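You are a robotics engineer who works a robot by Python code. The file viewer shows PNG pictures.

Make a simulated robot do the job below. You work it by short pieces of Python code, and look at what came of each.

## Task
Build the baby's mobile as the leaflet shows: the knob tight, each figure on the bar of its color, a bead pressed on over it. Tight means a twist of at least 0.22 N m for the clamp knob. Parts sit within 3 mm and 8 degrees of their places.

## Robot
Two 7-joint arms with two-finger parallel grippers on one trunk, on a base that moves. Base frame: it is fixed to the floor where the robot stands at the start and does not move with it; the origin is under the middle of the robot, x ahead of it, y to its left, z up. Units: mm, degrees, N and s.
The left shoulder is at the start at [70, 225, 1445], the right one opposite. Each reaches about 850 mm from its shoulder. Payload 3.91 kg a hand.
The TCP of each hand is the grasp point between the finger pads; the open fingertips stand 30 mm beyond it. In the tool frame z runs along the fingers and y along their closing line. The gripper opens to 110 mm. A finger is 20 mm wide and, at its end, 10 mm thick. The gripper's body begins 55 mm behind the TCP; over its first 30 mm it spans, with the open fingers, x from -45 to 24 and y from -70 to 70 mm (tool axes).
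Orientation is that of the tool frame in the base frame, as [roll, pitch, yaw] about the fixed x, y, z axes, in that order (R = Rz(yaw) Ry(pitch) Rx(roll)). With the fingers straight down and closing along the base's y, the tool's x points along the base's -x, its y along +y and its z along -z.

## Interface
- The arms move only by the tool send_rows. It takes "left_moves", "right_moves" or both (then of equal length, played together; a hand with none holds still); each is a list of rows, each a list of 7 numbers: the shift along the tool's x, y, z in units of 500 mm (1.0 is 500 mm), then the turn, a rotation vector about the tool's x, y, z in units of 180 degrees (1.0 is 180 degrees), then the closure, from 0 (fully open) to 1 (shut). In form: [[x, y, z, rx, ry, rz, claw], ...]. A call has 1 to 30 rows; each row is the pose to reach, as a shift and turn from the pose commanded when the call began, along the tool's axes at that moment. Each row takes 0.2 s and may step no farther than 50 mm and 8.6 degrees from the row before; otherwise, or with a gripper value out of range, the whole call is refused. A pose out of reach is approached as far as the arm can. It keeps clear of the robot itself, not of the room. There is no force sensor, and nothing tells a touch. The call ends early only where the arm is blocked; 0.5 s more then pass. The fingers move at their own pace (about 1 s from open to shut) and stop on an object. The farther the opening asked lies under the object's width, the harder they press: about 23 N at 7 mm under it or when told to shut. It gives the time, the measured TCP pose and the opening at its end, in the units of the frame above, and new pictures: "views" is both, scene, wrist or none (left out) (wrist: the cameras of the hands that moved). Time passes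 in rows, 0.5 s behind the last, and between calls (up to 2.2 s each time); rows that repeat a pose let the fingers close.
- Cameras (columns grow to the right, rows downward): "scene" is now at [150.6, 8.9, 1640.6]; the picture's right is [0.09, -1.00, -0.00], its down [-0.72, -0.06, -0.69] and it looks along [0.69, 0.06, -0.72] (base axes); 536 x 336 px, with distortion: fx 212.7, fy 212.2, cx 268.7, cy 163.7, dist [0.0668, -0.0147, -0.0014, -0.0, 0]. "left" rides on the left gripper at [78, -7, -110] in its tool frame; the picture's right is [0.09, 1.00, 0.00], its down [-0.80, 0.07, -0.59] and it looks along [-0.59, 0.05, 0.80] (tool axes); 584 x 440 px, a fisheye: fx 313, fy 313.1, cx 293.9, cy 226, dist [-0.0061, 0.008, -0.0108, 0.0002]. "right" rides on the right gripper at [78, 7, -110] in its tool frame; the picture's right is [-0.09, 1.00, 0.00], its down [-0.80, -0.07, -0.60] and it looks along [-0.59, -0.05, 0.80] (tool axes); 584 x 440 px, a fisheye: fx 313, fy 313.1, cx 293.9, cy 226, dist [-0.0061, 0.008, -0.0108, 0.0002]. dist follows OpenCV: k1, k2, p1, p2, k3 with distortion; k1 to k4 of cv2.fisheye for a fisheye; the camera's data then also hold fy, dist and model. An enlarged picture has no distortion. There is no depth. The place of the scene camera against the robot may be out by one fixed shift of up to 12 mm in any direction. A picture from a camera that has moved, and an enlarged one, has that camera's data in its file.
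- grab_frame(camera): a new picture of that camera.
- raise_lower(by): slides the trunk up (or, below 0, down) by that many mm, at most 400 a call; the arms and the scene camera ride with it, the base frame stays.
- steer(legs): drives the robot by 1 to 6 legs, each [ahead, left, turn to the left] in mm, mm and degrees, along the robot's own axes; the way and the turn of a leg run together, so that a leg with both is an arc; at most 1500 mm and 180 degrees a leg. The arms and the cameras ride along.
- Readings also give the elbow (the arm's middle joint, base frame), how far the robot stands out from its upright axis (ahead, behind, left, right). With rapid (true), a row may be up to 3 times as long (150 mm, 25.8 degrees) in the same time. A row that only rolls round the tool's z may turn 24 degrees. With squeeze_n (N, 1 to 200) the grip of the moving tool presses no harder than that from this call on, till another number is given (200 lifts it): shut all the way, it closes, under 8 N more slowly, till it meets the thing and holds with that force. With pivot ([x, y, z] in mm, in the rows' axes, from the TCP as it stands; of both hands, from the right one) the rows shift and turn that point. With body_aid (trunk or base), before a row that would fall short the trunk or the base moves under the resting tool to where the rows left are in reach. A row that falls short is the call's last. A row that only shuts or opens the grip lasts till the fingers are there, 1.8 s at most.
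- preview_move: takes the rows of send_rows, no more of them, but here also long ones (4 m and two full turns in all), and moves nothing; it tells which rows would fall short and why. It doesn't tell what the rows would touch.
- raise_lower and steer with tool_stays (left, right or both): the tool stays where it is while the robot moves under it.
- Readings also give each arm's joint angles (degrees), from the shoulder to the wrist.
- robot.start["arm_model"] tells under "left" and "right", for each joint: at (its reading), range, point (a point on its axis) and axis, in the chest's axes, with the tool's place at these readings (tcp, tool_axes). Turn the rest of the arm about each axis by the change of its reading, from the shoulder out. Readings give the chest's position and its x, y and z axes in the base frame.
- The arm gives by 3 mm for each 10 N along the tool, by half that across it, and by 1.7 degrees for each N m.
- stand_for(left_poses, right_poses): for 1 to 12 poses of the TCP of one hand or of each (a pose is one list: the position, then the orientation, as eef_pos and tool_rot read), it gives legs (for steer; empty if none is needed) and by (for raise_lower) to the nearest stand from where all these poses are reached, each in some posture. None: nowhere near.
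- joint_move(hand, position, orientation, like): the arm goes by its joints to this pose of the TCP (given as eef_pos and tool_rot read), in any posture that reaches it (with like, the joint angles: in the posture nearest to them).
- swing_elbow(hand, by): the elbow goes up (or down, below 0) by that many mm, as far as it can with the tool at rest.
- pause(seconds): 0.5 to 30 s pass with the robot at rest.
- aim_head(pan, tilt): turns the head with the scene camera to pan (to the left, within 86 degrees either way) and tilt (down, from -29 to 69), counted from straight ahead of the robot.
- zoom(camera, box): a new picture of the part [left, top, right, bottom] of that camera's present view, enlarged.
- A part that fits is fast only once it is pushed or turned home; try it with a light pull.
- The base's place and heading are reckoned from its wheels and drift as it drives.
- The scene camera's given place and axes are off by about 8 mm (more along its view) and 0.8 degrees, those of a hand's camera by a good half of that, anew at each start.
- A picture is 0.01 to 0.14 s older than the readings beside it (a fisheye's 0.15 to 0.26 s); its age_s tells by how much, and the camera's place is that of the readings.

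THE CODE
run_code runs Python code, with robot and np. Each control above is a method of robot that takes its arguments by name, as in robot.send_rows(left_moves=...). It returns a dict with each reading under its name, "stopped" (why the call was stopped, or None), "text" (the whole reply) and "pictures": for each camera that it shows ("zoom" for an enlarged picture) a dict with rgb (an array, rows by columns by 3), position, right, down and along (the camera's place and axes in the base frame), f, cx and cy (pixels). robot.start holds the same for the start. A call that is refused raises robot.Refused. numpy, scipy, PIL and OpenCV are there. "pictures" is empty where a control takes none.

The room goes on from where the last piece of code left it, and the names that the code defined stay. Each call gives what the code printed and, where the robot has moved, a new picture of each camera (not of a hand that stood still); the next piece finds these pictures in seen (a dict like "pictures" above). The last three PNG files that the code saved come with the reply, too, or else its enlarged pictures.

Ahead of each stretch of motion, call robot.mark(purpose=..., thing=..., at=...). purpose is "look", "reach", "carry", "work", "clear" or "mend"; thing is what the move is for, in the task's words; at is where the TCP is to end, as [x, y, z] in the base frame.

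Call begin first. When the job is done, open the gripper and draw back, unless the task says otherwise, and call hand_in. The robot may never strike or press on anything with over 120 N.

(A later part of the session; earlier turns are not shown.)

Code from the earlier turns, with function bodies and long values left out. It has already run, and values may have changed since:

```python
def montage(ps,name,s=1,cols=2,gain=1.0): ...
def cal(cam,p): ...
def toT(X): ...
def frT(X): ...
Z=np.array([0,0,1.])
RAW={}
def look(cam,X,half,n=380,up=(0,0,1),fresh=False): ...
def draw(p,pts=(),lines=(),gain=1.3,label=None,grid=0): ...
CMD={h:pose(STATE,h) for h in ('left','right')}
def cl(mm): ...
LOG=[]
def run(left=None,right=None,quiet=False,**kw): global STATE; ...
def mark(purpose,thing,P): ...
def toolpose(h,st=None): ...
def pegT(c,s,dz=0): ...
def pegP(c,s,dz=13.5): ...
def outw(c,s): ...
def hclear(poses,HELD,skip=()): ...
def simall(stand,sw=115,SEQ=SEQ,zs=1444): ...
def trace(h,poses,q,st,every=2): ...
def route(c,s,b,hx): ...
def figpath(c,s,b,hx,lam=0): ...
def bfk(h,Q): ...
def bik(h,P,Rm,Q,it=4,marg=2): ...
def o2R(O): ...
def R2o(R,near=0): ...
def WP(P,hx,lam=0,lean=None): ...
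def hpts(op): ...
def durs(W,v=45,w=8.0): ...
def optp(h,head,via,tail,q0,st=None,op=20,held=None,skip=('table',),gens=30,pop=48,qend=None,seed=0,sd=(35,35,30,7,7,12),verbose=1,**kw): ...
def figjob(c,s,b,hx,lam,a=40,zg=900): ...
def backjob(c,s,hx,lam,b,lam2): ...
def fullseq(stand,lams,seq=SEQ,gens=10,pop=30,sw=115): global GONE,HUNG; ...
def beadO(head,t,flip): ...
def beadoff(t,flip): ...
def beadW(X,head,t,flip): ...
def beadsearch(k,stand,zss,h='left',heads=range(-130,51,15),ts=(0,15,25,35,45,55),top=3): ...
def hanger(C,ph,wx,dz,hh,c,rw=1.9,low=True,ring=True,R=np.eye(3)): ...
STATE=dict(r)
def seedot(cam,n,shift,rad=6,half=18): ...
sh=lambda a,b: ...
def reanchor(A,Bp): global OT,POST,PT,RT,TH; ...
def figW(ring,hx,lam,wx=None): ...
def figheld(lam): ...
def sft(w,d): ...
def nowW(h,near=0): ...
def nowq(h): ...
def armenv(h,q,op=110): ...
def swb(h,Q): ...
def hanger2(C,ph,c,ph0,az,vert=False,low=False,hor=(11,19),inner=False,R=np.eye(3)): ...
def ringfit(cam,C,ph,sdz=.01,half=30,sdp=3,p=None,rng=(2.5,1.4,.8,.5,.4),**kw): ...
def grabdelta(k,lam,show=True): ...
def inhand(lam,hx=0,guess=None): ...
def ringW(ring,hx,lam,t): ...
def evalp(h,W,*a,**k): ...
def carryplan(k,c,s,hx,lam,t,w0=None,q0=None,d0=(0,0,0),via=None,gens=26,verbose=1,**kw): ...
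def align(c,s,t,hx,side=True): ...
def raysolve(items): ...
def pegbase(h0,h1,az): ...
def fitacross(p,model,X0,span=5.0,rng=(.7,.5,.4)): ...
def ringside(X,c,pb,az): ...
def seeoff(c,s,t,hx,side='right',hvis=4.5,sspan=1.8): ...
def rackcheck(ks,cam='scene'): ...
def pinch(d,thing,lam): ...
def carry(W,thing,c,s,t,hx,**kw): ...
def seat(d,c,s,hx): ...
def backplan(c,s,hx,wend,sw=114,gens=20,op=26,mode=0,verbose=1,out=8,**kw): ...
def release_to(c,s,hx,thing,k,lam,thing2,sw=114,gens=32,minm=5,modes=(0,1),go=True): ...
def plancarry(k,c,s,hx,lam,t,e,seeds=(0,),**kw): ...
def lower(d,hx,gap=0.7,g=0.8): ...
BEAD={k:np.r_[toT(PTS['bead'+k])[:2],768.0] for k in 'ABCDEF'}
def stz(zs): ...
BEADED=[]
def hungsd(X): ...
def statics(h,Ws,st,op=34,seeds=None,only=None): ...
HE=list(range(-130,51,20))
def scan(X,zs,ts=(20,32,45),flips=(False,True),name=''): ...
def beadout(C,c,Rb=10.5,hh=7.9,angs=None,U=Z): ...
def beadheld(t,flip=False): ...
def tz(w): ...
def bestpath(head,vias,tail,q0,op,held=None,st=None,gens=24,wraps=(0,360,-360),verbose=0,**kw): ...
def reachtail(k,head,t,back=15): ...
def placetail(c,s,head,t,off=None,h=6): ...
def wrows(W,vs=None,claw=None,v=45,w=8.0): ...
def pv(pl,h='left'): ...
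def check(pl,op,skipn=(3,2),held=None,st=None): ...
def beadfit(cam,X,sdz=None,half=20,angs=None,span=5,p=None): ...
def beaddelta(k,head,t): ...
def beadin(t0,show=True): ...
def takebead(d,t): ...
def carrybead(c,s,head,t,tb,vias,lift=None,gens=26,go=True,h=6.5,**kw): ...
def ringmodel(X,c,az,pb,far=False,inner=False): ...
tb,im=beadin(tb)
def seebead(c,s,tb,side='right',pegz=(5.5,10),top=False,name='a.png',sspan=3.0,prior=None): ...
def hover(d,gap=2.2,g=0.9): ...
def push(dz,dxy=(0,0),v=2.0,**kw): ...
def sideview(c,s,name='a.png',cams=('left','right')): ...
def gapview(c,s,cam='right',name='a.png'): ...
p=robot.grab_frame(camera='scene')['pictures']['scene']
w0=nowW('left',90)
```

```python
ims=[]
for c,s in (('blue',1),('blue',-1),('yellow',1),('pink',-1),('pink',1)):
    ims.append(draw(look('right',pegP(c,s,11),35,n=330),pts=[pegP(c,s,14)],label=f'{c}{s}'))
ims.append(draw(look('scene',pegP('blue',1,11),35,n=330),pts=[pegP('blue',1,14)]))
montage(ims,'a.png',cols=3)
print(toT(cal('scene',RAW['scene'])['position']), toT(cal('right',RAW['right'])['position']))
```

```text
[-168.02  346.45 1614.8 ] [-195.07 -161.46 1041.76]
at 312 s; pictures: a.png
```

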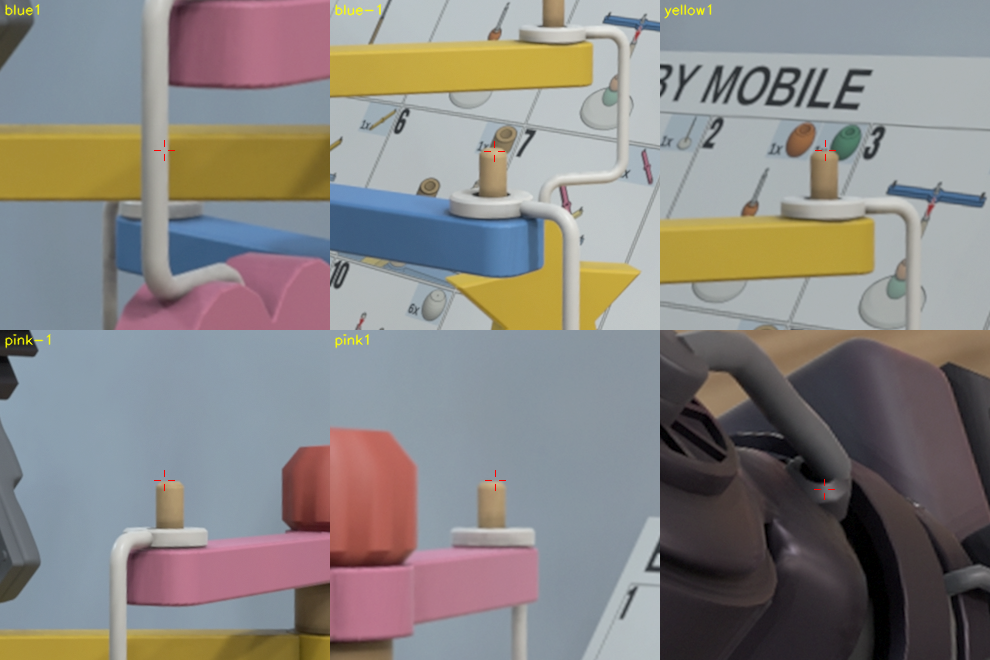

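```python
w0=nowW('left',90); L=sft(w0,-tz(w0)*22+Z*16)
tail,wG=reachtail('B',-10,42)
W,q=bestpath([w0,L],[[-10,380,1030],[-20,540,920]],tail,nowq('left'),35,gens=26)
print(np.round(W))
pl=wrows(W,{0:20,len(W)-2:14},cl(35)); pl=[(*CMD['left'],cl(35))]+pl
ok=check(pl,35,(3,2)) and pv(pl); print(ok)
```

```text
wrap 0  cost 25.4 rows 14 err 0.0 marg 6 chest 47 env 24 hung@1.25 q [  -6.   46. -107.   76.   72.  -43.   90.] sw 105
[[  16.  230. 1037.    0.  -38.   90.]
 [  16.  244. 1070.    0.  -38.   90.]
 [  -5.  361.  967.    8.  -33.  116.]
 [ -12.  493.  880.   19.  -24.  141.]
 [   9.  605.  828.   41.   -7.  170.]
 [  22.  603.  803.   41.   -7.  170.]]
rows 18 err 0.2 margin 8 clear (24, 'hung', 'hand', 3) q [  -6.   46. -107.   76.   72.  -43.   90.]
every row is in reach
True
at 312 s; pictures: scene
```

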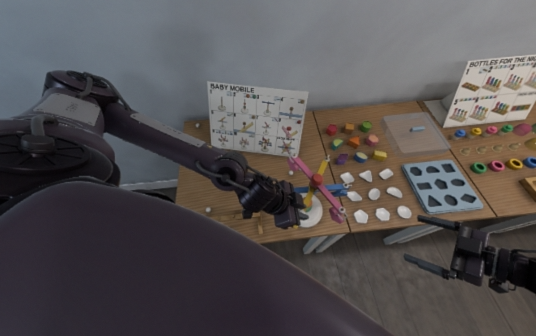

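```python
def letgo(near=90,back=22,up=16):
    w0=nowW('left',near); L=sft(w0,-tz(w0)*back+Z*up); mark('clear','white bead',frT(L[:3]))
    return run(left=[(*CMD['left'],cl(35))]+wrows([w0,L],{0:20},cl(35)),squeeze_n=200)
letgo()
pl=wrows(W[1:],{len(W)-3:14},cl(35)); assert check(pl,35,(1,2)) and pv(pl)
mark('reach','white bead',frT(wG[:3])); run(left=pl)
d,ims=beaddelta('B',-10,42)
ims.append(draw(look('right',pegP('yellow',-1,11),25,n=480))); ims.append(draw(look('scene',pegP('blue',1,11),25,n=480),pts=[pegP('blue',1,14)]))
montage(ims,'a.png',cols=3)
```

```text
t 314.1 stopped None chest z 1443.9
  left T [  18.18  244.49 1071.5 ] err [1.73 1.89 1.16] [ 0.05  0.62 -0.5 ] open 34.9 q [ 48.  66. -93. 135. -21. -37.  70.] sw 91
rows 16 err 0.2 margin 7 clear (27, 'hung', 'hand', 1) q [  -6.   46. -107.   76.   72.  -43.   90.]
every row is in reach
t 318.3 stopped None chest z 1444.4
  left T [ 23.85 604.71 806.2 ] err [0.69 2.62 3.07] [ 0.1   0.49 -0.56] open 34.9 q [  -6.   47. -107.   77.   72.  -42.   89.] sw 105
bead by size [ 43.07 599.01 766.29] by height [ 40.49 599.38 767.43] known [ 41.58 599.48 768.  ]
delta [  5.64  -3.66 -16.66] in tool [11.19 -2.67 41.62] hand [ 40.92  -7.34 169.39]
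at 318 s; pictures: scene, left, a.png
```

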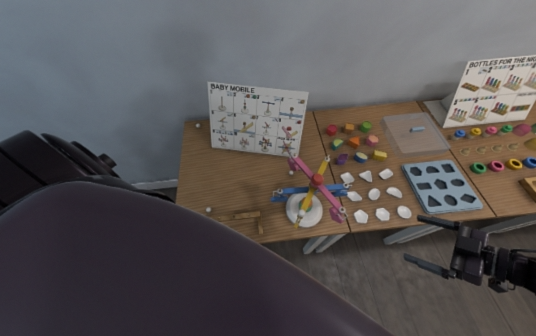

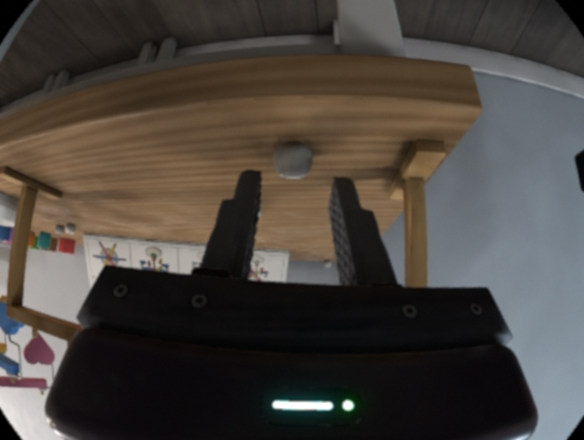

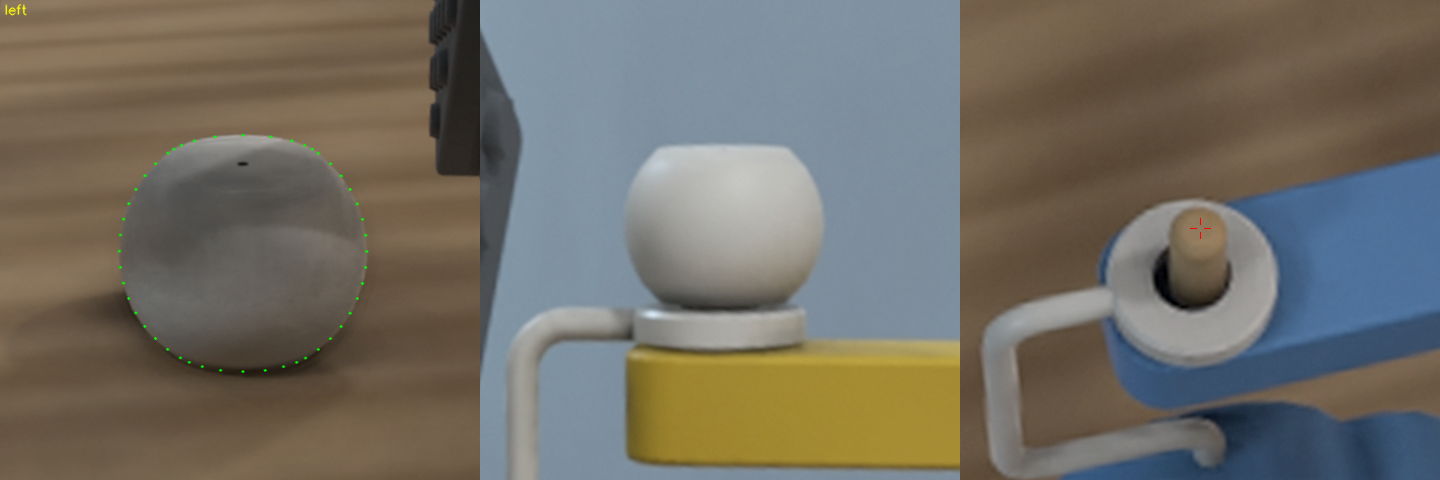

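```python
tb,im=takebead(d+Z*0.2,42); montage([im],'a.png')
```

```text
t 320.0 stopped None chest z 1444.4
  left T [ 29.93 601.36 790.7 ] err [0.87 3.13 4.03] [ 0.17  0.52 -0.5 ] open 19.8 q [  -6.   46. -106.   73.   68.  -42.   92.] sw 104
bead in tool [ 5.45 -0.06 26.24] T [ 43.67 598.97 766.82] axis lean deg [ 1.95 -0.5 ] dot 36 open 19.8
at 320 s; pictures: scene, left, a.png
```

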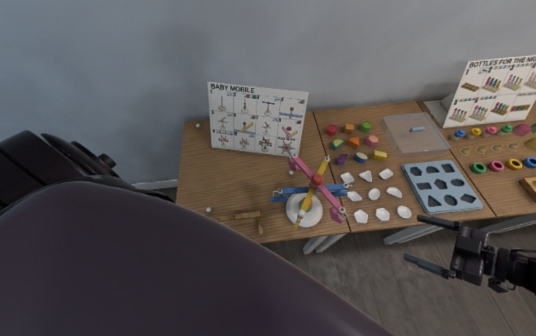

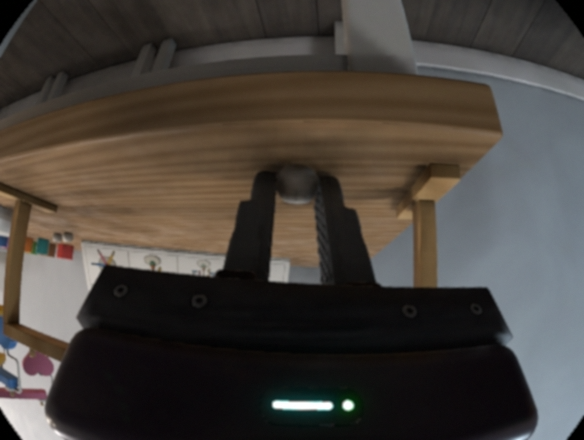

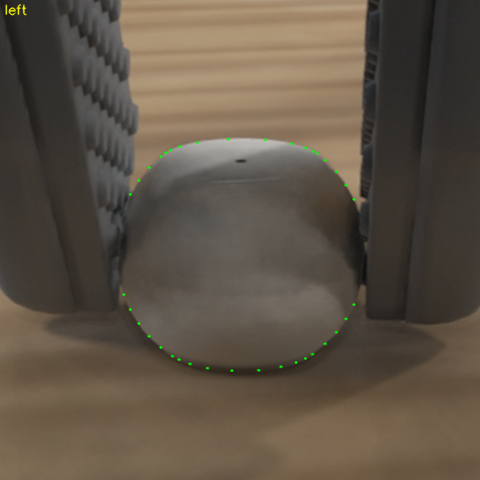

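```python
pl=carrybead('blue',1,-85,42,tb,[[-10,500,880],[20,380,1010]],go=False,h=5)
```

```text
wrap 0  cost 22.5 rows 13 err 0.0 marg 10 chest 82 env 26 blue@4.0 q [ 44.  74. -96. 122.  -4. -19.  59.] sw 93
[[  27.  599.  787.   41.   -7.  170.]
 [  16.  601.  814.   41.   -7.  170.]
 [ -11.  500.  898.   21.  -21.  140.]
 [  14.  400.  977.   12.  -31.  119.]
 [ 107.  292. 1041.    4.  -42.   95.]
 [ 107.  284. 1019.    4.  -42.   95.]]
rows 16 err 0.2 margin 12 clear (31, 'blue', 'hand', 12) q [ 44.  74. -96. 122.  -4. -19.  59.]
every row is in reach
held (25, 'blue', 10)
at 320 s; pictures: scene
```

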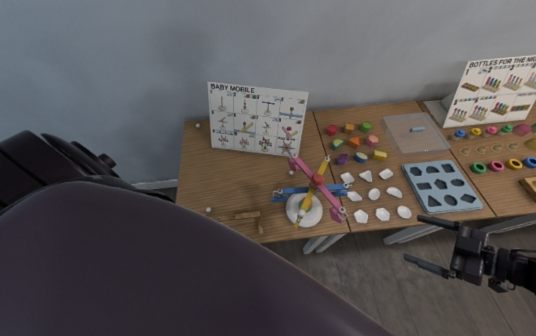

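```python
mark('carry','white bead',pl[-1][0]-Z*14); run(left=pl)
ps=[look(cam,pegP('blue',1,18),28,n=560) for cam in ('left','right')]; montage([draw(p,pts=[pegP('blue',1,14)]) for p in ps],'a.png')
```

```text
t 323.7 stopped None chest z 1441.4
  left T [ 108.33  283.93 1019.1 ] err [ 0.68  0.49 -0.15] [ 0.16  0.43 -0.43] open 19.8 q [ 45.  75. -97. 123.  -5. -20.  59.] sw 94
at 324 s; pictures: scene, left, a.png
```

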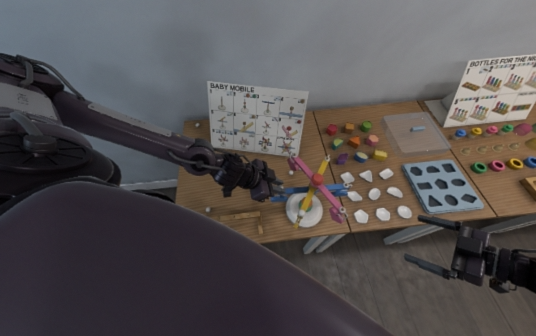

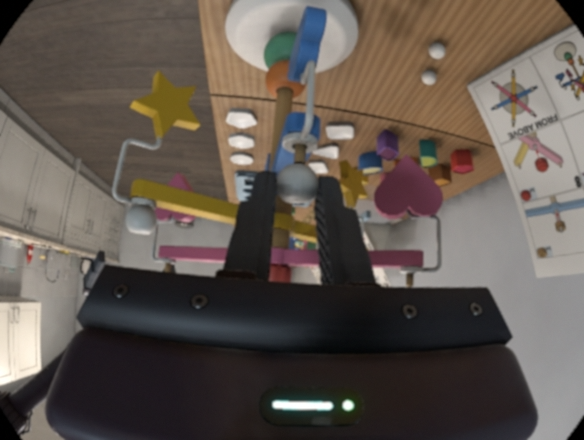

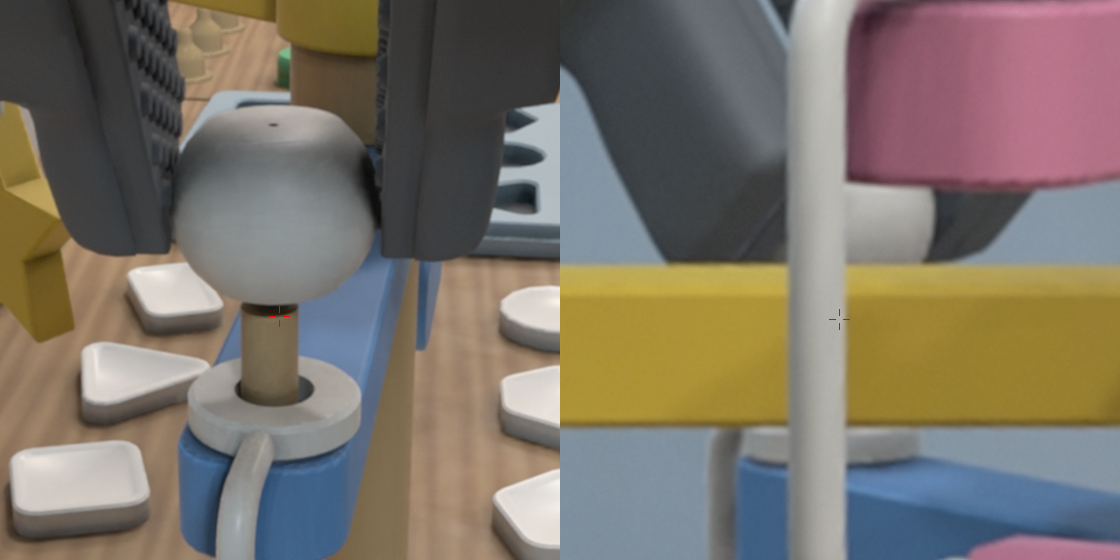

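```python
mark('work','white bead',CMD['left'][0]-Z*15.5); z0=toolpose('left')[0][2]
push(6.0,(0.5,-0.2),v=2.5); print('sank',z0-toolpose('left')[0][2])
ps=[look(cam,pegP('blue',1,14),28,n=560) for cam in ('left','right')]; montage([draw(p,pts=[pegP('blue',1,14)]) for p in ps],'a.png')
```

```text
t 324.9 stopped None chest z 1441.4
  left T [ 109.52  283.7  1016.2 ] err [1.25 0.86 2.95] [-0.04  0.36 -0.5 ] open 19.8 q [ 45.  74. -98. 122.  -4. -19.  59.] sw 94
sank 3.7561871058619545
at 325 s; pictures: scene, left, a.png
```

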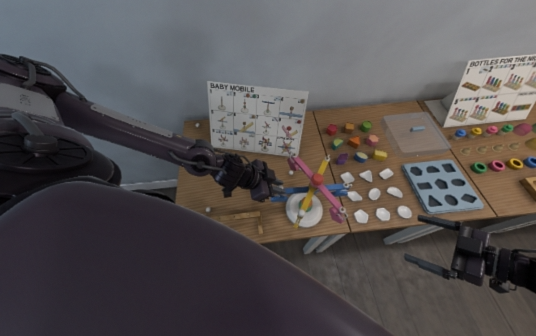

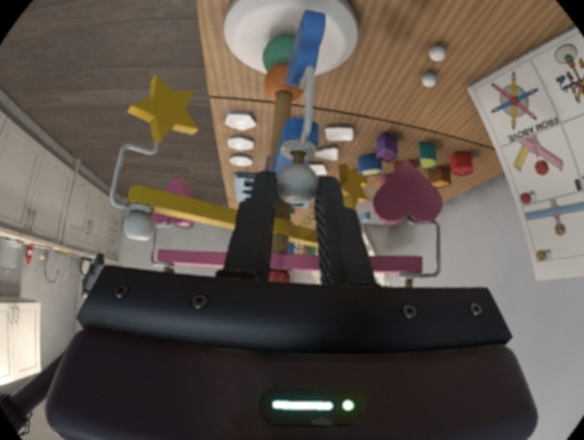

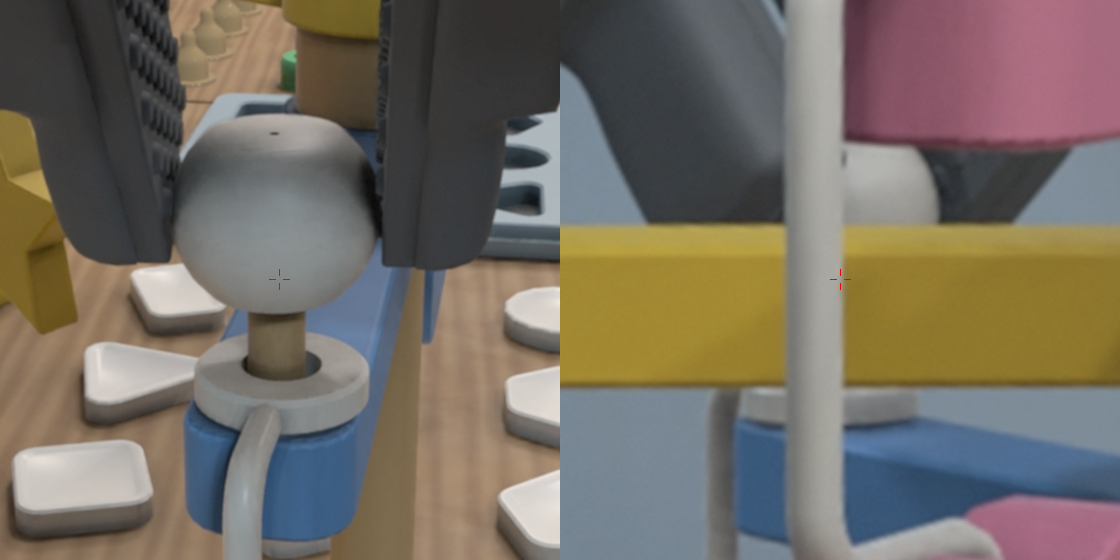

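```python
for t,c,p in LOG[-16:]:
    print(round(t,1), toT(c['left'][0]), toT(p['left'][0])-toT(c['left'][0]))
```

```text
293.2 [108.74 294.69 981.62] [-0.34  0.73  0.28]
298.6 [ 19.76 466.23 804.31] [0.63 0.79 3.69]
301.0 [ 26.96 463.23 787.01] [4.17 1.3  3.49]
305.1 [  15.56  234.14 1047.57] [2.59 2.03 0.83]
306.1 [  13.82  231.36 1045.2 ] [1.11 1.33 1.2 ]
307.1 [  13.97  230.91 1040.6 ] [0.43 0.68 2.4 ]
307.9 [  16.37  230.91 1040.6 ] [0.75 1.57 1.1 ]
309.3 [  15.67  230.41 1032.  ] [ 0.29 -0.42  0.8 ]
310.4 [  15.67  230.41 1028.  ] [-0.45  1.46  4.1 ]
311.3 [  15.67  230.41 1032.5 ] [-0.5   1.74  1.1 ]
312.4 [  15.67  230.41 1037.  ] [ 0.52 -0.09  1.1 ]
314.1 [  15.67  243.95 1070.34] [2.51 0.54 1.16]
318.3 [ 21.77 602.98 803.13] [2.08 1.73 3.07]
320.0 [ 27.41 599.32 786.67] [2.52 2.04 4.03]
323.7 [ 107.5   283.92 1019.25] [ 0.83  0.01 -0.15]
324.9 [ 108.    283.72 1013.25] [ 1.52 -0.02  2.95]
at 325 s; pictures: none, as the robot has not moved
```

```python
z0=toolpose('left')[0][2]
push(3.5,v=2.0); print('sank',z0-toolpose('left')[0][2])
ps=[look(cam,pegP('blue',1,14),28,n=560) for cam in ('left','right')]; montage([draw(p,pts=[pegP('blue',1,14)]) for p in ps],'a.png')
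```

```text
t 325.8 stopped None chest z 1441.7
  left T [ 108.42  282.15 1010.6 ] err [ 1.25 -1.04  0.85] [ 0.08  0.36 -0.53] open 19.8 q [ 45.  74. -98. 122.  -4. -19.  59.] sw 94
sank 4.706731976606079
at 326 s; pictures: scene, left, a.png
```

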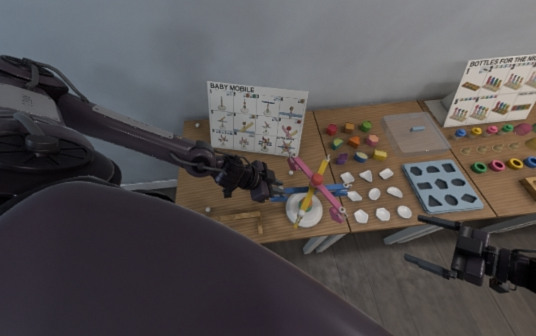

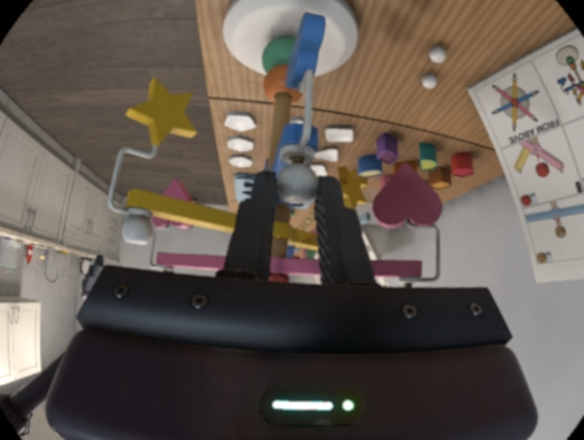

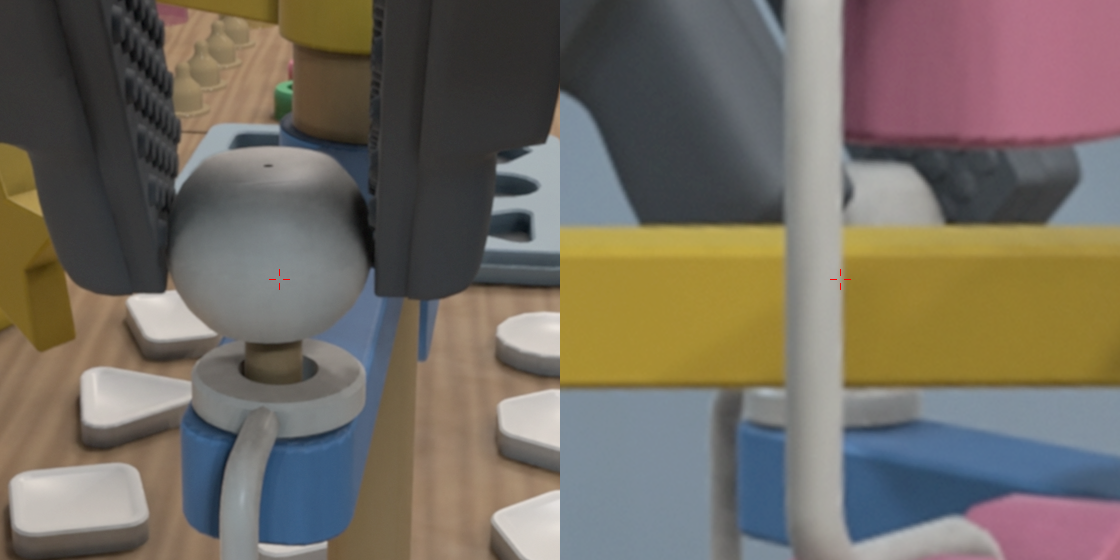

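```python
z0=toolpose('left')[0][2]
push(9.0,v=2.5); print('sank',z0-toolpose('left')[0][2])
ps=[look(cam,pegP('blue',1,14),28,n=560) for cam in ('left','right')]; montage([draw(p,pts=[pegP('blue',1,14)]) for p in ps],'a.png')
```

```text
t 327.1 stopped None chest z 1442.2
  left T [ 109.46  283.62 1006.  ] err [1.25 0.76 5.25] [-0.22  0.11 -0.63] open 19.9 q [ 44.  73. -98. 120.  -3. -18.  58.] sw 94
sank 5.2900826641052845
at 327 s; pictures: scene, left, a.png
```

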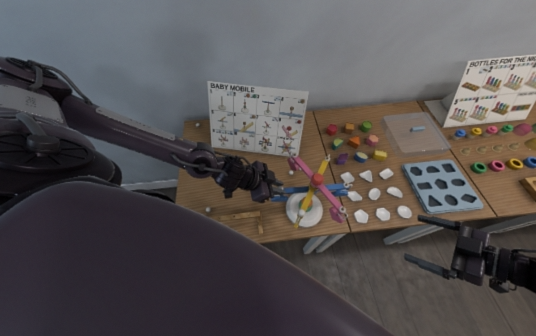

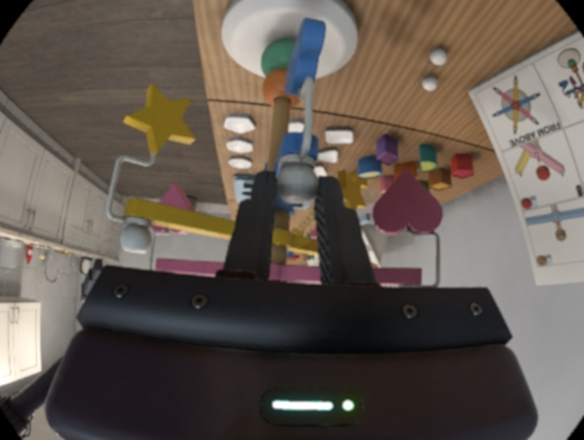

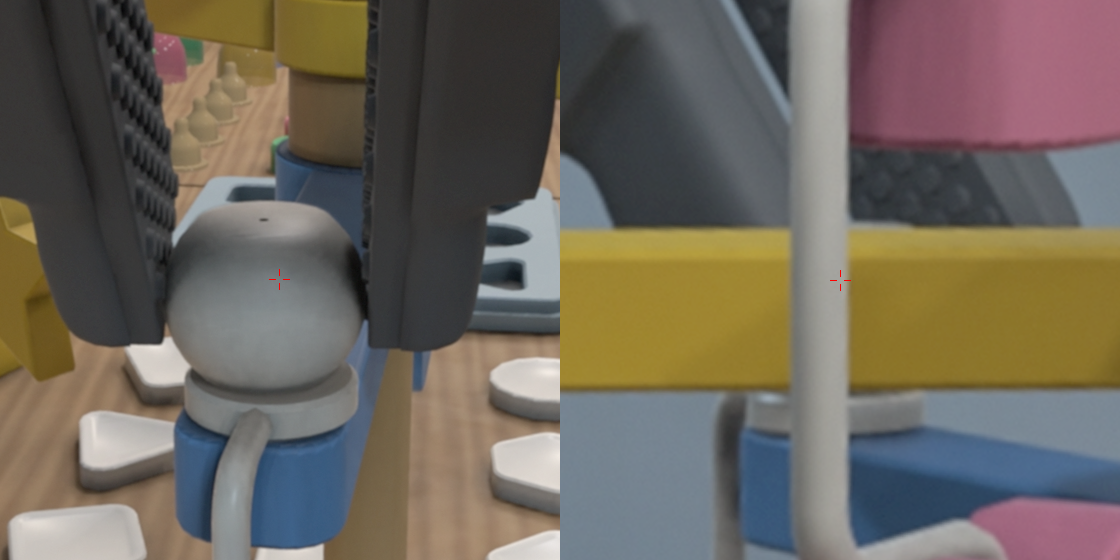

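```python
def tug(c,s,ease=4.5,near=90):
    w0=nowW('left',near); mark('work','white bead',frT(w0[:3]+Z*(ease+4.5)))
    run(left=wrows([w0,sft(w0,Z*ease)],{0:3},1.0)); w0=nowW('left',near)
    run(left=wrows([w0,sft(w0,Z*4.3),sft(w0,Z*4.5)],{0:1.5,1:0.3},1.0),squeeze_n=2)
    ps=[look(cam,pegP(c,s,14),28,n=560) for cam in ('left','right')]; montage([draw(p) for p in ps],'a.png')
tug('blue',1)
```

```text
t 328.4 stopped None chest z 1441.2
  left T [ 108.72  283.78 1006.2 ] err [0.55 0.46 0.95] [ 0.13  0.31 -0.36] open 19.8 q [ 44.  73. -98. 121.  -3. -19.  58.] sw 94
t 329.6 stopped None chest z 1441.2
  left T [ 109.7   285.16 1011.1 ] err [0.55 2.16 1.35] [ 0.19  0.55 -0.5 ] open 20.9 q [ 44.  74. -97. 122.  -4. -19.  58.] sw 94
at 330 s; pictures: scene, left, a.png
```

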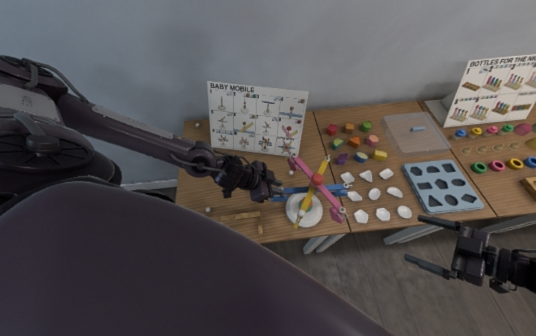

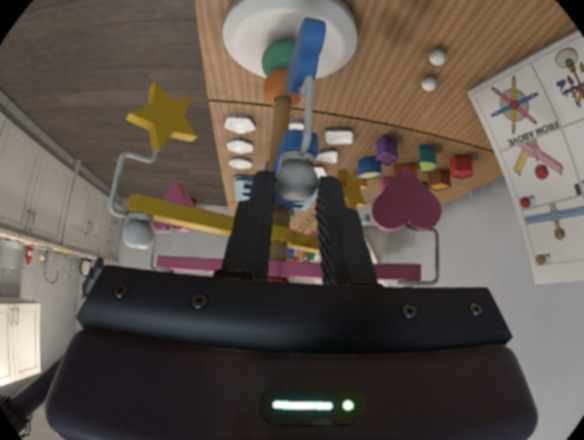

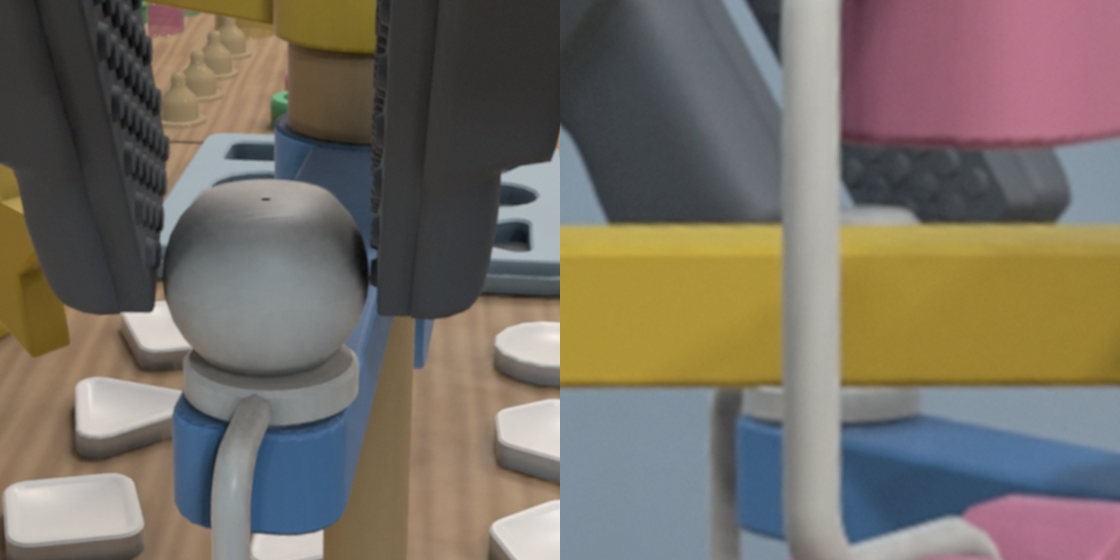

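```python
w0=nowW('left',90); mark('work','white bead',frT(w0[:3]+Z*2.2))
run(left=wrows([w0,sft(w0,Z*0.2),sft(w0,Z*2.0),sft(w0,Z*2.2)],{0:0.2,1:1.0,2:0.3},1.0),squeeze_n=4)
ps=[look(cam,pegP('blue',1,14),28,n=560) for cam in ('left','right')]; montage([draw(p) for p in ps],'a.png')
```

```text
t 331.2 stopped None chest z 1441.3
  left T [ 109.24  283.65 1013.1 ] err [1.05 0.66 1.15] [ 0.11  0.49 -0.5 ] open 19.5 q [ 44.  74. -97. 122.  -4. -19.  59.] sw 94
at 331 s; pictures: scene, left, a.png
```

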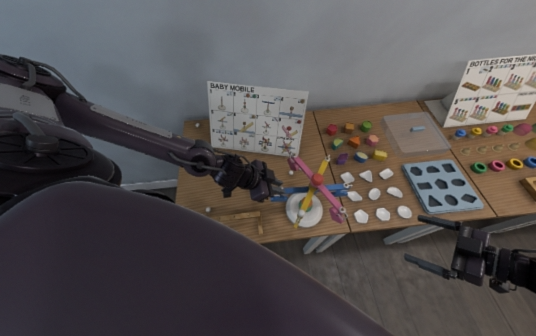

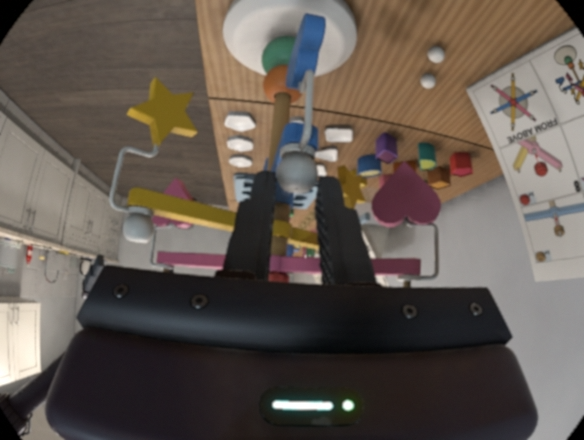

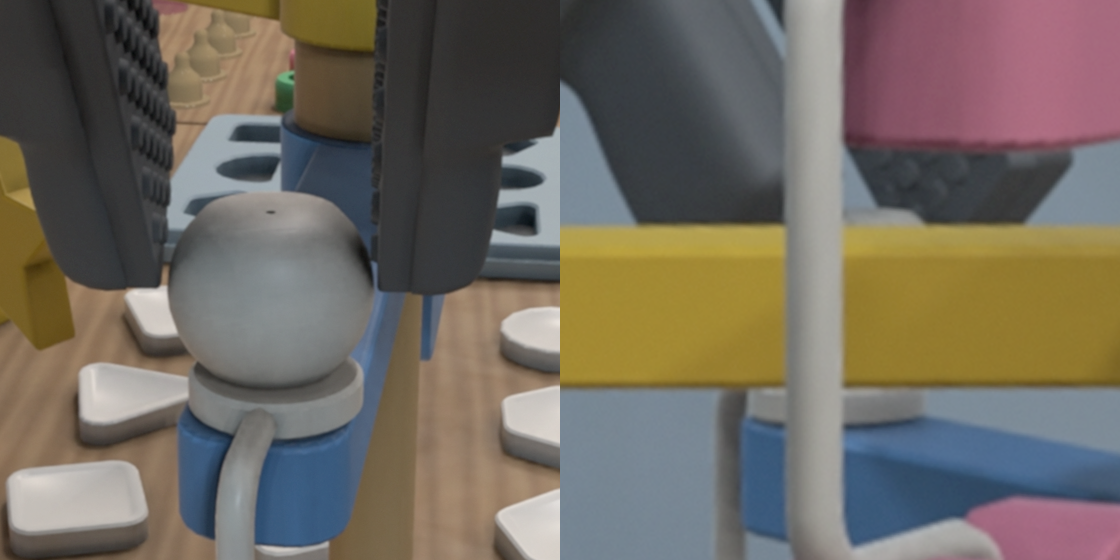

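```python
BEADED.append(('blue',1))
print(HE)
for zs in (1442,1340,1220):
    for k in 'CDEF': scan(BEAD[k],zs,ts=(14,20,26,32,45),flips=(False,),name=k)
    for c,s in (('blue',-1),('yellow',1),('pink',-1),('pink',1)): scan(pegT(c,s,12),zs,ts=(14,20,26,32,45),flips=(False,),name=f'{c}{s}')
    print()
```

```text
[-130, -110, -90, -70, -50, -30, -10, 10, 30, 50]
C        1442  5 3 . . . . . . . . |  6 4 . . . . . . . . |  7 4 1 . . . . . . . |  8 5 1 . . . . . . . |  5 6 3 . . . . . . .
D        1442  . . . . . . . . . . |  . . . . . . . . . . |  . . 3 . . . . . . . |  . . 3 1 . . . . . . |  . . . 5 3 . . . . .
E        1442  . . . . . . . . . . |  . . . . . . . . . . |  . . . . . . . . . . |  . . . . . . . . . . |  . . . . . . . . . .
F        1442  . . . . . . . . . . |  . . . . . . . . . . |  . . . . . . . . . . |  . . . . . . . . . . |  . . . . . . . . . .
blue-1   1442  5 6 6 6 5 4 5 5 4 3 |  3 3 3 3 3 3 5 5 4 3 |  2 . . 2 2 3 5 5 4 2 |  . 2 . 2 . 2 4 5 3 . |  . . . . . . . 2 1 .
yellow1  1442  7 6 6 6 8 6 6 5 4 3 |  7 6 6 6 6 7 6 5 4 3 |  7 5 5 5 6 6 5 5 3 2 |  8 5 4 4 3 3 4 4 3 2 |  5 4 2 . 2 2 . . 2 2
pink-1   1442  8 8 8 6 5 3 2 . . . |  9 9 9 6 6 4 2 . . . |  9 9 9 7 7 5 2 . . . |  9 9 9 9 9 5 2 . . . |  6 7 7 8 9 5 1 . . .
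pink1    1442  7 8 9 9 7 5 4 5 3 3 |  8 9 9 9 8 7 5 4 2 1 |  9 9 9 9 9 9 6 4 1 . |  9 9 9 9 9 9 7 4 . . |  9 9 9 9 8 7 7 3 . .

C        1340  5 3 . . . . . . . . |  6 4 . . . . . . . . |  7 4 1 . . . . . . . |  8 5 1 . . . . . . . |  5 6 3 . . . . . . .
D        1340  4 3 . . . . . . . . |  6 5 1 . . . . . . . |  6 7 4 . . . . . . . |  6 9 6 1 . . . . . . |  . 5 5 5 3 . . . . .
E        1340  . 2 3 2 . . . . . . |  . 3 3 . . . . . . . |  . 5 2 . . . . . . . |  . 5 3 . . . . . . . |  . 3 5 . . . . . . .
F        1340  . . . . . . . . . . |  . . . . . . . . . . |  . . . . . . . . . . |  . . . . . . . . . . |  . . . . . . . . . .
blue-1   1340  5 6 6 6 4 3 2 2 . . |  3 3 3 3 3 3 3 1 . . |  2 . . 2 2 3 3 . . . |  . 2 . 2 . 2 3 . . . |  . . . . . . . . . .
yellow1  1340  7 6 6 6 6 3 2 2 1 . |  7 6 6 6 6 4 3 2 . . |  7 5 5 5 6 5 3 1 . . |  8 5 4 4 3 3 4 1 . . |  5 4 2 . 2 2 . . . .
pink-1   1340  6 6 5 4 . . . . . . |  8 8 7 4 1 . . . . . |  9 9 8 3 3 . . . . . |  9 8 7 3 4 . . . . . |  6 7 6 6 6 1 . . . .
pink1    1340  6 7 7 6 6 1 . 2 . . |  8 8 8 8 7 2 . . . . |  8 8 8 8 7 4 2 . . . |  8 9 9 8 7 5 3 . . . |  9 9 9 7 6 6 4 . . .

C        1220  5 3 . . . . . . . . |  6 4 . . . . . . . . |  7 4 1 . . . . . . . |  8 5 1 . . . . . . . |  5 6 3 . . . . . . .
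D        1220  5 3 . . . . . . . . |  8 5 1 . . . . . . . |  9 7 4 . . . . . . . |  7 9 6 1 . . . . . . |  3 5 5 5 3 . . . . .
E        1220  5 5 4 2 . . . . . . |  4 6 3 . . . . . . . |  3 5 2 . . . . . . . |  2 5 3 . . . . . . . |  . 3 5 . . . . . . .
F        1220  . . . . . . . . . . |  . . . . . . . . . . |  . . . . . . . . . . |  . . . . . . 2 2 . . |  . . . . . . 5 . . .
blue-1   1220  4 5 5 4 3 . . . . . |  3 3 3 3 2 . . . . . |  2 . . 2 2 . . . . . |  . 2 . 2 . 1 . . . . |  . . . . . . . . . .
yellow1  1220  4 4 4 4 3 . . . . . |  5 6 6 5 4 . . . . . |  7 5 5 5 5 . . . . . |  8 5 4 4 3 2 . . . . |  5 4 2 . 2 2 . . . .
pink-1   1220  3 3 3 2 . . . . . . |  5 5 4 2 . . . . . . |  7 7 5 2 . . . . . . |  9 7 6 1 . . . . . . |  6 5 4 . 1 . . . . .
pink1    1220  3 3 3 3 2 . . . . . |  4 5 5 4 3 . . . . . |  5 6 6 5 4 . . . . . |  6 8 8 7 4 . . . . . |  9 9 7 4 3 . . . . .
at 331 s; pictures: none, as the robot has not moved
```

```python
for t_ in (14,16,18):
    r=statics('left',[beadW(pegT('blue',-1,10),h_,t_,False) for h_ in (-130,-115,-100,-90)]+[beadW(BEAD['C'],h_,t_,False) for h_ in (-150,-140,-130)],None)
    print(t_,[(round(x[2]),round(x[3]),x[4]) for x in r])
w0=nowW('left',90); L=sft(w0,-tz(w0)*22+Z*16)
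tail,wG=reachtail('C',-135,15)
W,q=bestpath([w0,L],[[135,400,1010],[155,520,900]],tail,nowq('left'),35,gens=26)
print(np.round(W))
```

```text
14 [(31, 28, np.str_('knob')), (31, 29, np.str_('knob')), (31, 29, np.str_('knob')), (31, 29, np.str_('knob')), (41, 41, np.str_('beam')), (26, 34, np.str_('beam')), (27, 27, np.str_('beam'))]
16 [(31, 25, np.str_('knob')), (19, 25, np.str_('knob')), (21, 25, np.str_('knob')), (21, 25, np.str_('knob')), (39, 44, np.str_('beam')), (26, 36, np.str_('beam')), (24, 29, np.str_('beam'))]
18 [(18, 22, np.str_('knob')), (21, 21, np.str_('knob')), (23, 21, np.str_('knob')), (15, 21, np.str_('knob')), (37, 46, np.str_('beam')), (42, 38, np.str_('beam')), (21, 30, np.str_('beam'))]
  wrap 0  cost 17.0 rows 9 err 0.0 marg 20 chest 139 env 30 hung@1.25 q [  37.   67. -108.   80.  -19.    7.    6.] sw 114
[[ 108.  284. 1012.    4.  -42.   95.]
 [ 107.  298. 1044.    4.  -42.   95.]
 [ 126.  376.  997.    0.  -34.   81.]
 [ 150.  510.  882.   -8.  -17.   55.]
 [ 157.  556.  835.  -11.  -11.   45.]
 [ 153.  553.  808.  -11.  -11.   45.]]
at 331 s; pictures: none, as the robot has not moved
```

```python
letgo()
pl=wrows(W[1:],{len(W)-3:14},cl(35),v=40); assert check(pl,35,(1,2)) and pv(pl)
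mark('reach','white bead',frT(wG[:3])); run(left=pl)
d,ims=beaddelta('C',-135,15)
ims.append(draw(look('right',pegP('blue',1,11),25,n=480))); ims.append(draw(look('scene',pegP('blue',1,11),25,n=480)))
montage(ims,'a.png',cols=3)
```

```text
t 332.9 stopped None chest z 1441.2
  left T [ 109.06  297.89 1045.5 ] err [2.2  0.96 1.2 ] [ 0.11  0.49 -0.4 ] open 35.0 q [ 46.  81. -95. 128.  -8. -19.  60.] sw 93
rows 12 err 0.1 margin 19 clear (30, 'beam', 'hand', 8) q [  37.   67. -108.   80.  -19.    7.    5.]
every row is in reach
t 336.2 stopped None chest z 1443.4
  left T [155.42 554.18 808.7 ] err [0.92 2.06 1.13] [ 0.16  0.36 -0.43] open 35.0 q [  36.   68. -106.   80.  -20.    7.    4.] sw 114
bead by size [149.59 547.52 766.87] by height [150.51 548.54 768.4 ] known [148.76 548.32 768.  ]
delta [ -3.06  -3.33 -17.42] in tool [ 2.56  0.53 43.  ] hand [-10.87 -10.19  44.63]
at 336 s; pictures: scene, left, a.png
```

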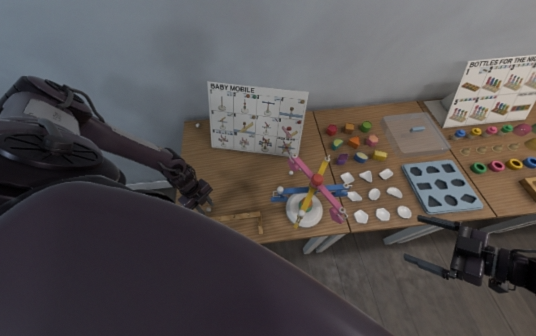

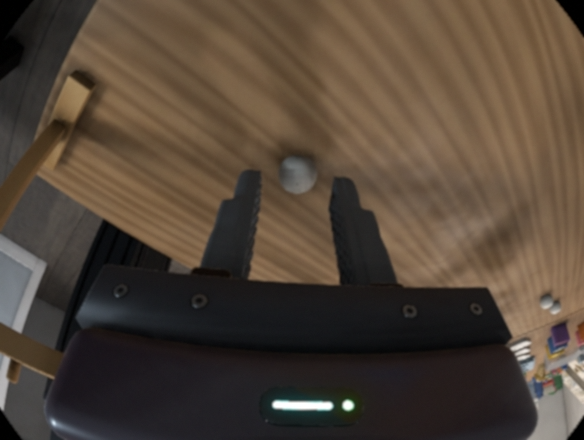

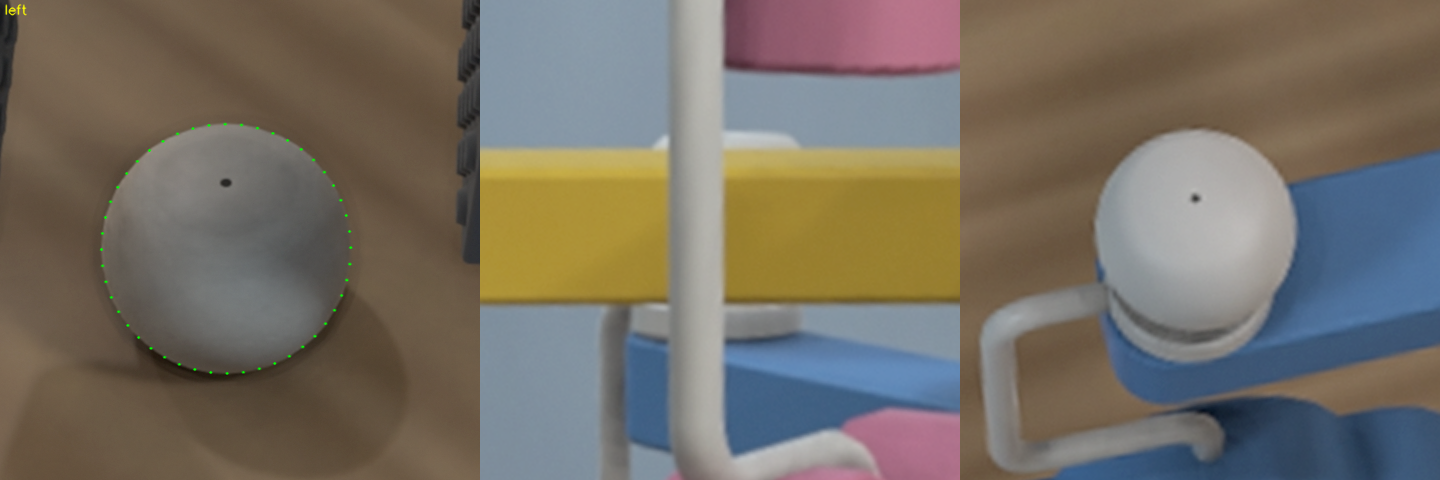

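```python
tb,im=takebead(d-Z*0.2,15); montage([im],'a.png')
pl=carrybead('blue',-1,-102,15,tb,[[160,470,950],[150,300,1085],[120,140,1105]],go=False,h=5,lift=Z*30)
```

```text
t 338.0 stopped None chest z 1443.4
  left T [151.37 552.27 792.1 ] err [-0.71  2.65  2.16] [ 0.18  0.46 -0.46] open 18.8 q [  34.   64. -106.   76.  -19.    7.    5.] sw 114
bead in tool [ 2.62 -0.15 25.58] T [148.34 549.42 767.62] axis lean deg [ 0.63 -1.33] dot 75 open 18.8
  wrap 0  cost 29.5 rows 16 err 0.0 marg 15 chest 193 env 25 blue@5.0 q [ 66.  16. -86.  72. -64. -18.  77.] sw 103
[[ 150.  550.  790.  -11.  -11.   45.]
 [ 150.  550.  820.  -11.  -11.   45.]
 [ 155.  461.  903.   -7.   -3.   45.]
 [ 168.  236. 1091.   -3.  -17.   70.]
 [ 182.  139. 1113.    2.  -18.   59.]
 [ 105.   62. 1043.   -3.  -15.   78.]
 [ 104.   55. 1021.   -3.  -15.   78.]]
rows 19 err 0.2 margin 15 clear (28, 'knob', 'hand', 14) q [ 66.  16. -86.  72. -64. -18.  77.]
every row is in reach
held (36, 'pink', 8)
at 338 s; pictures: scene, left, a.png
```

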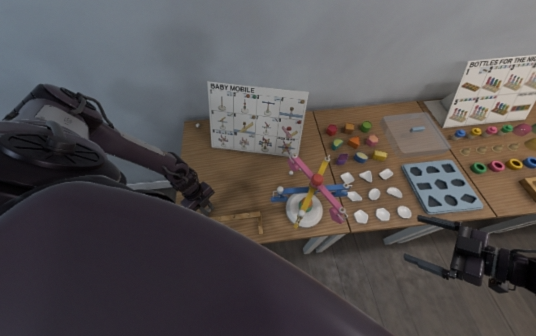

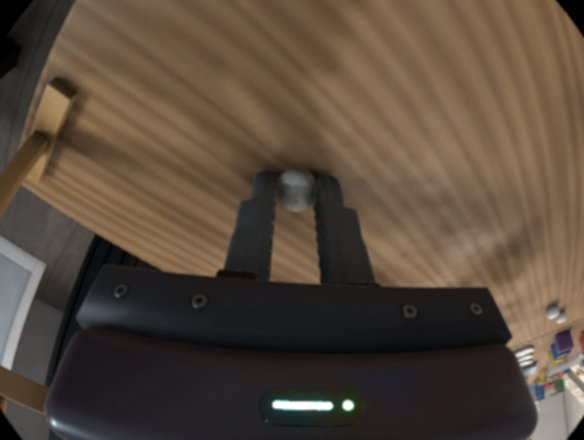

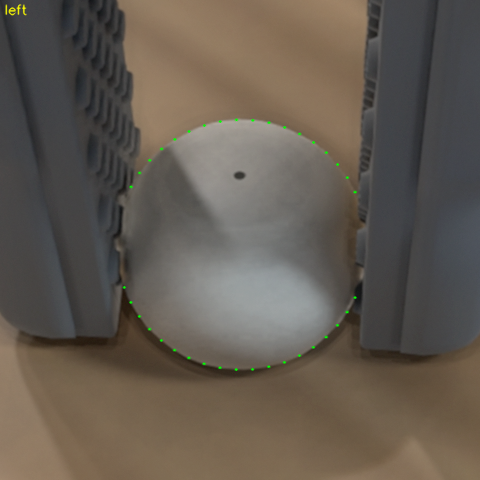

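```python
mark('carry','white bead',pl[-1][0]-Z*14); run(left=pl)
d=seebead('blue',-1,tb,pegz=(5.5,9))
```

```text
t 343.0 stopped None chest z 1443.8
  left T [ 103.18   54.17 1019.7 ] err [-0.12 -0.51 -1.78] [ 0.18  0.6  -0.56] open 18.8 q [ 67.  16. -87.  74. -64. -17.  78.] sw 104
  left bead-peg [-0.67  0.52 24.08] peg seen off [-0.68  0.1   0.  ] view 261
  right bead-peg [-1.02  0.98 23.93] peg seen off [0.16 0.72 2.75] view 36
bead centre - peg base [-0.57  1.29 23.85] sd [0.11 0.16 0.15] gap to peg top 1.95 res [ 0.08  0.73  0.11 -0.08]
at 343 s; pictures: scene, left, a.png
```

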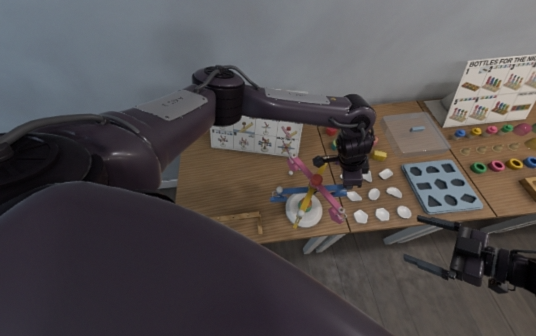

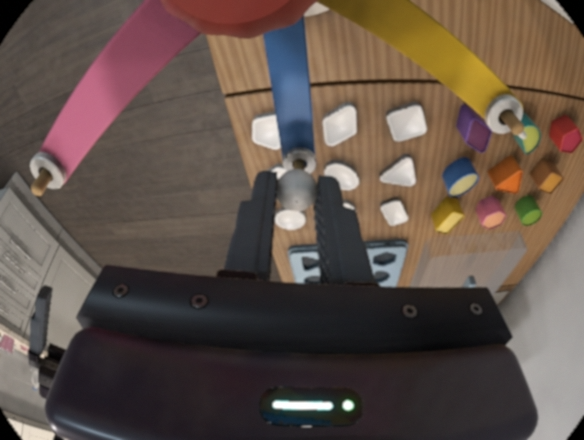

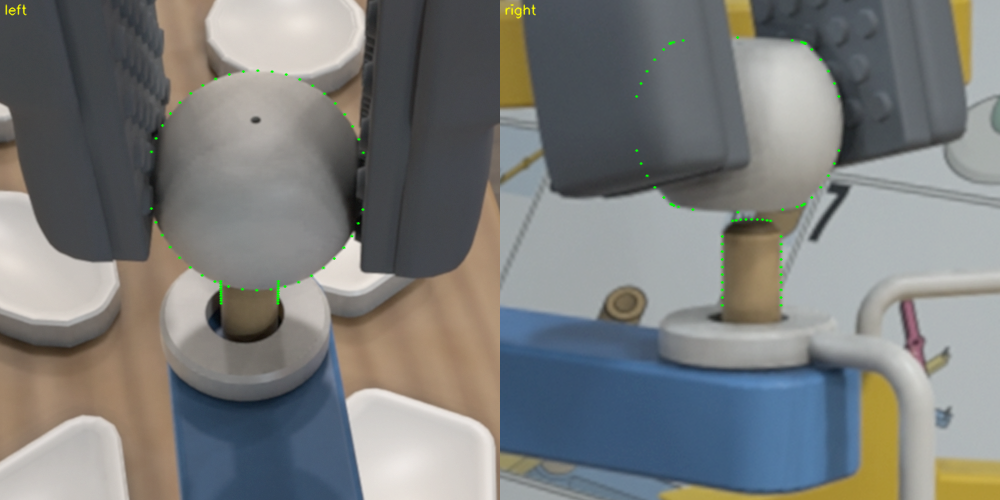

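```python
mark('work','white bead',CMD['left'][0]-Z*16); z0=toolpose('left')[0][2]
push(7.5,(0.5,-1.3),v=2.5); print('sank',z0-toolpose('left')[0][2])
def twoview(c,s,dz=14):
    ps=[look(cam,pegP(c,s,dz),28,n=560) for cam in ('left','right')]; montage([draw(p) for p in ps],'a.png')
twoview('blue',-1)
```

```text
t 344.4 stopped None chest z 1443.8
  left T [ 104.23   54.77 1014.8 ] err [-0.79  1.36  0.82] [ 0.27  0.64 -0.56] open 18.8 q [ 66.  16. -88.  72. -63. -17.  77.] sw 104
sank 5.602666908327251
at 344 s; pictures: scene, left, a.png
```

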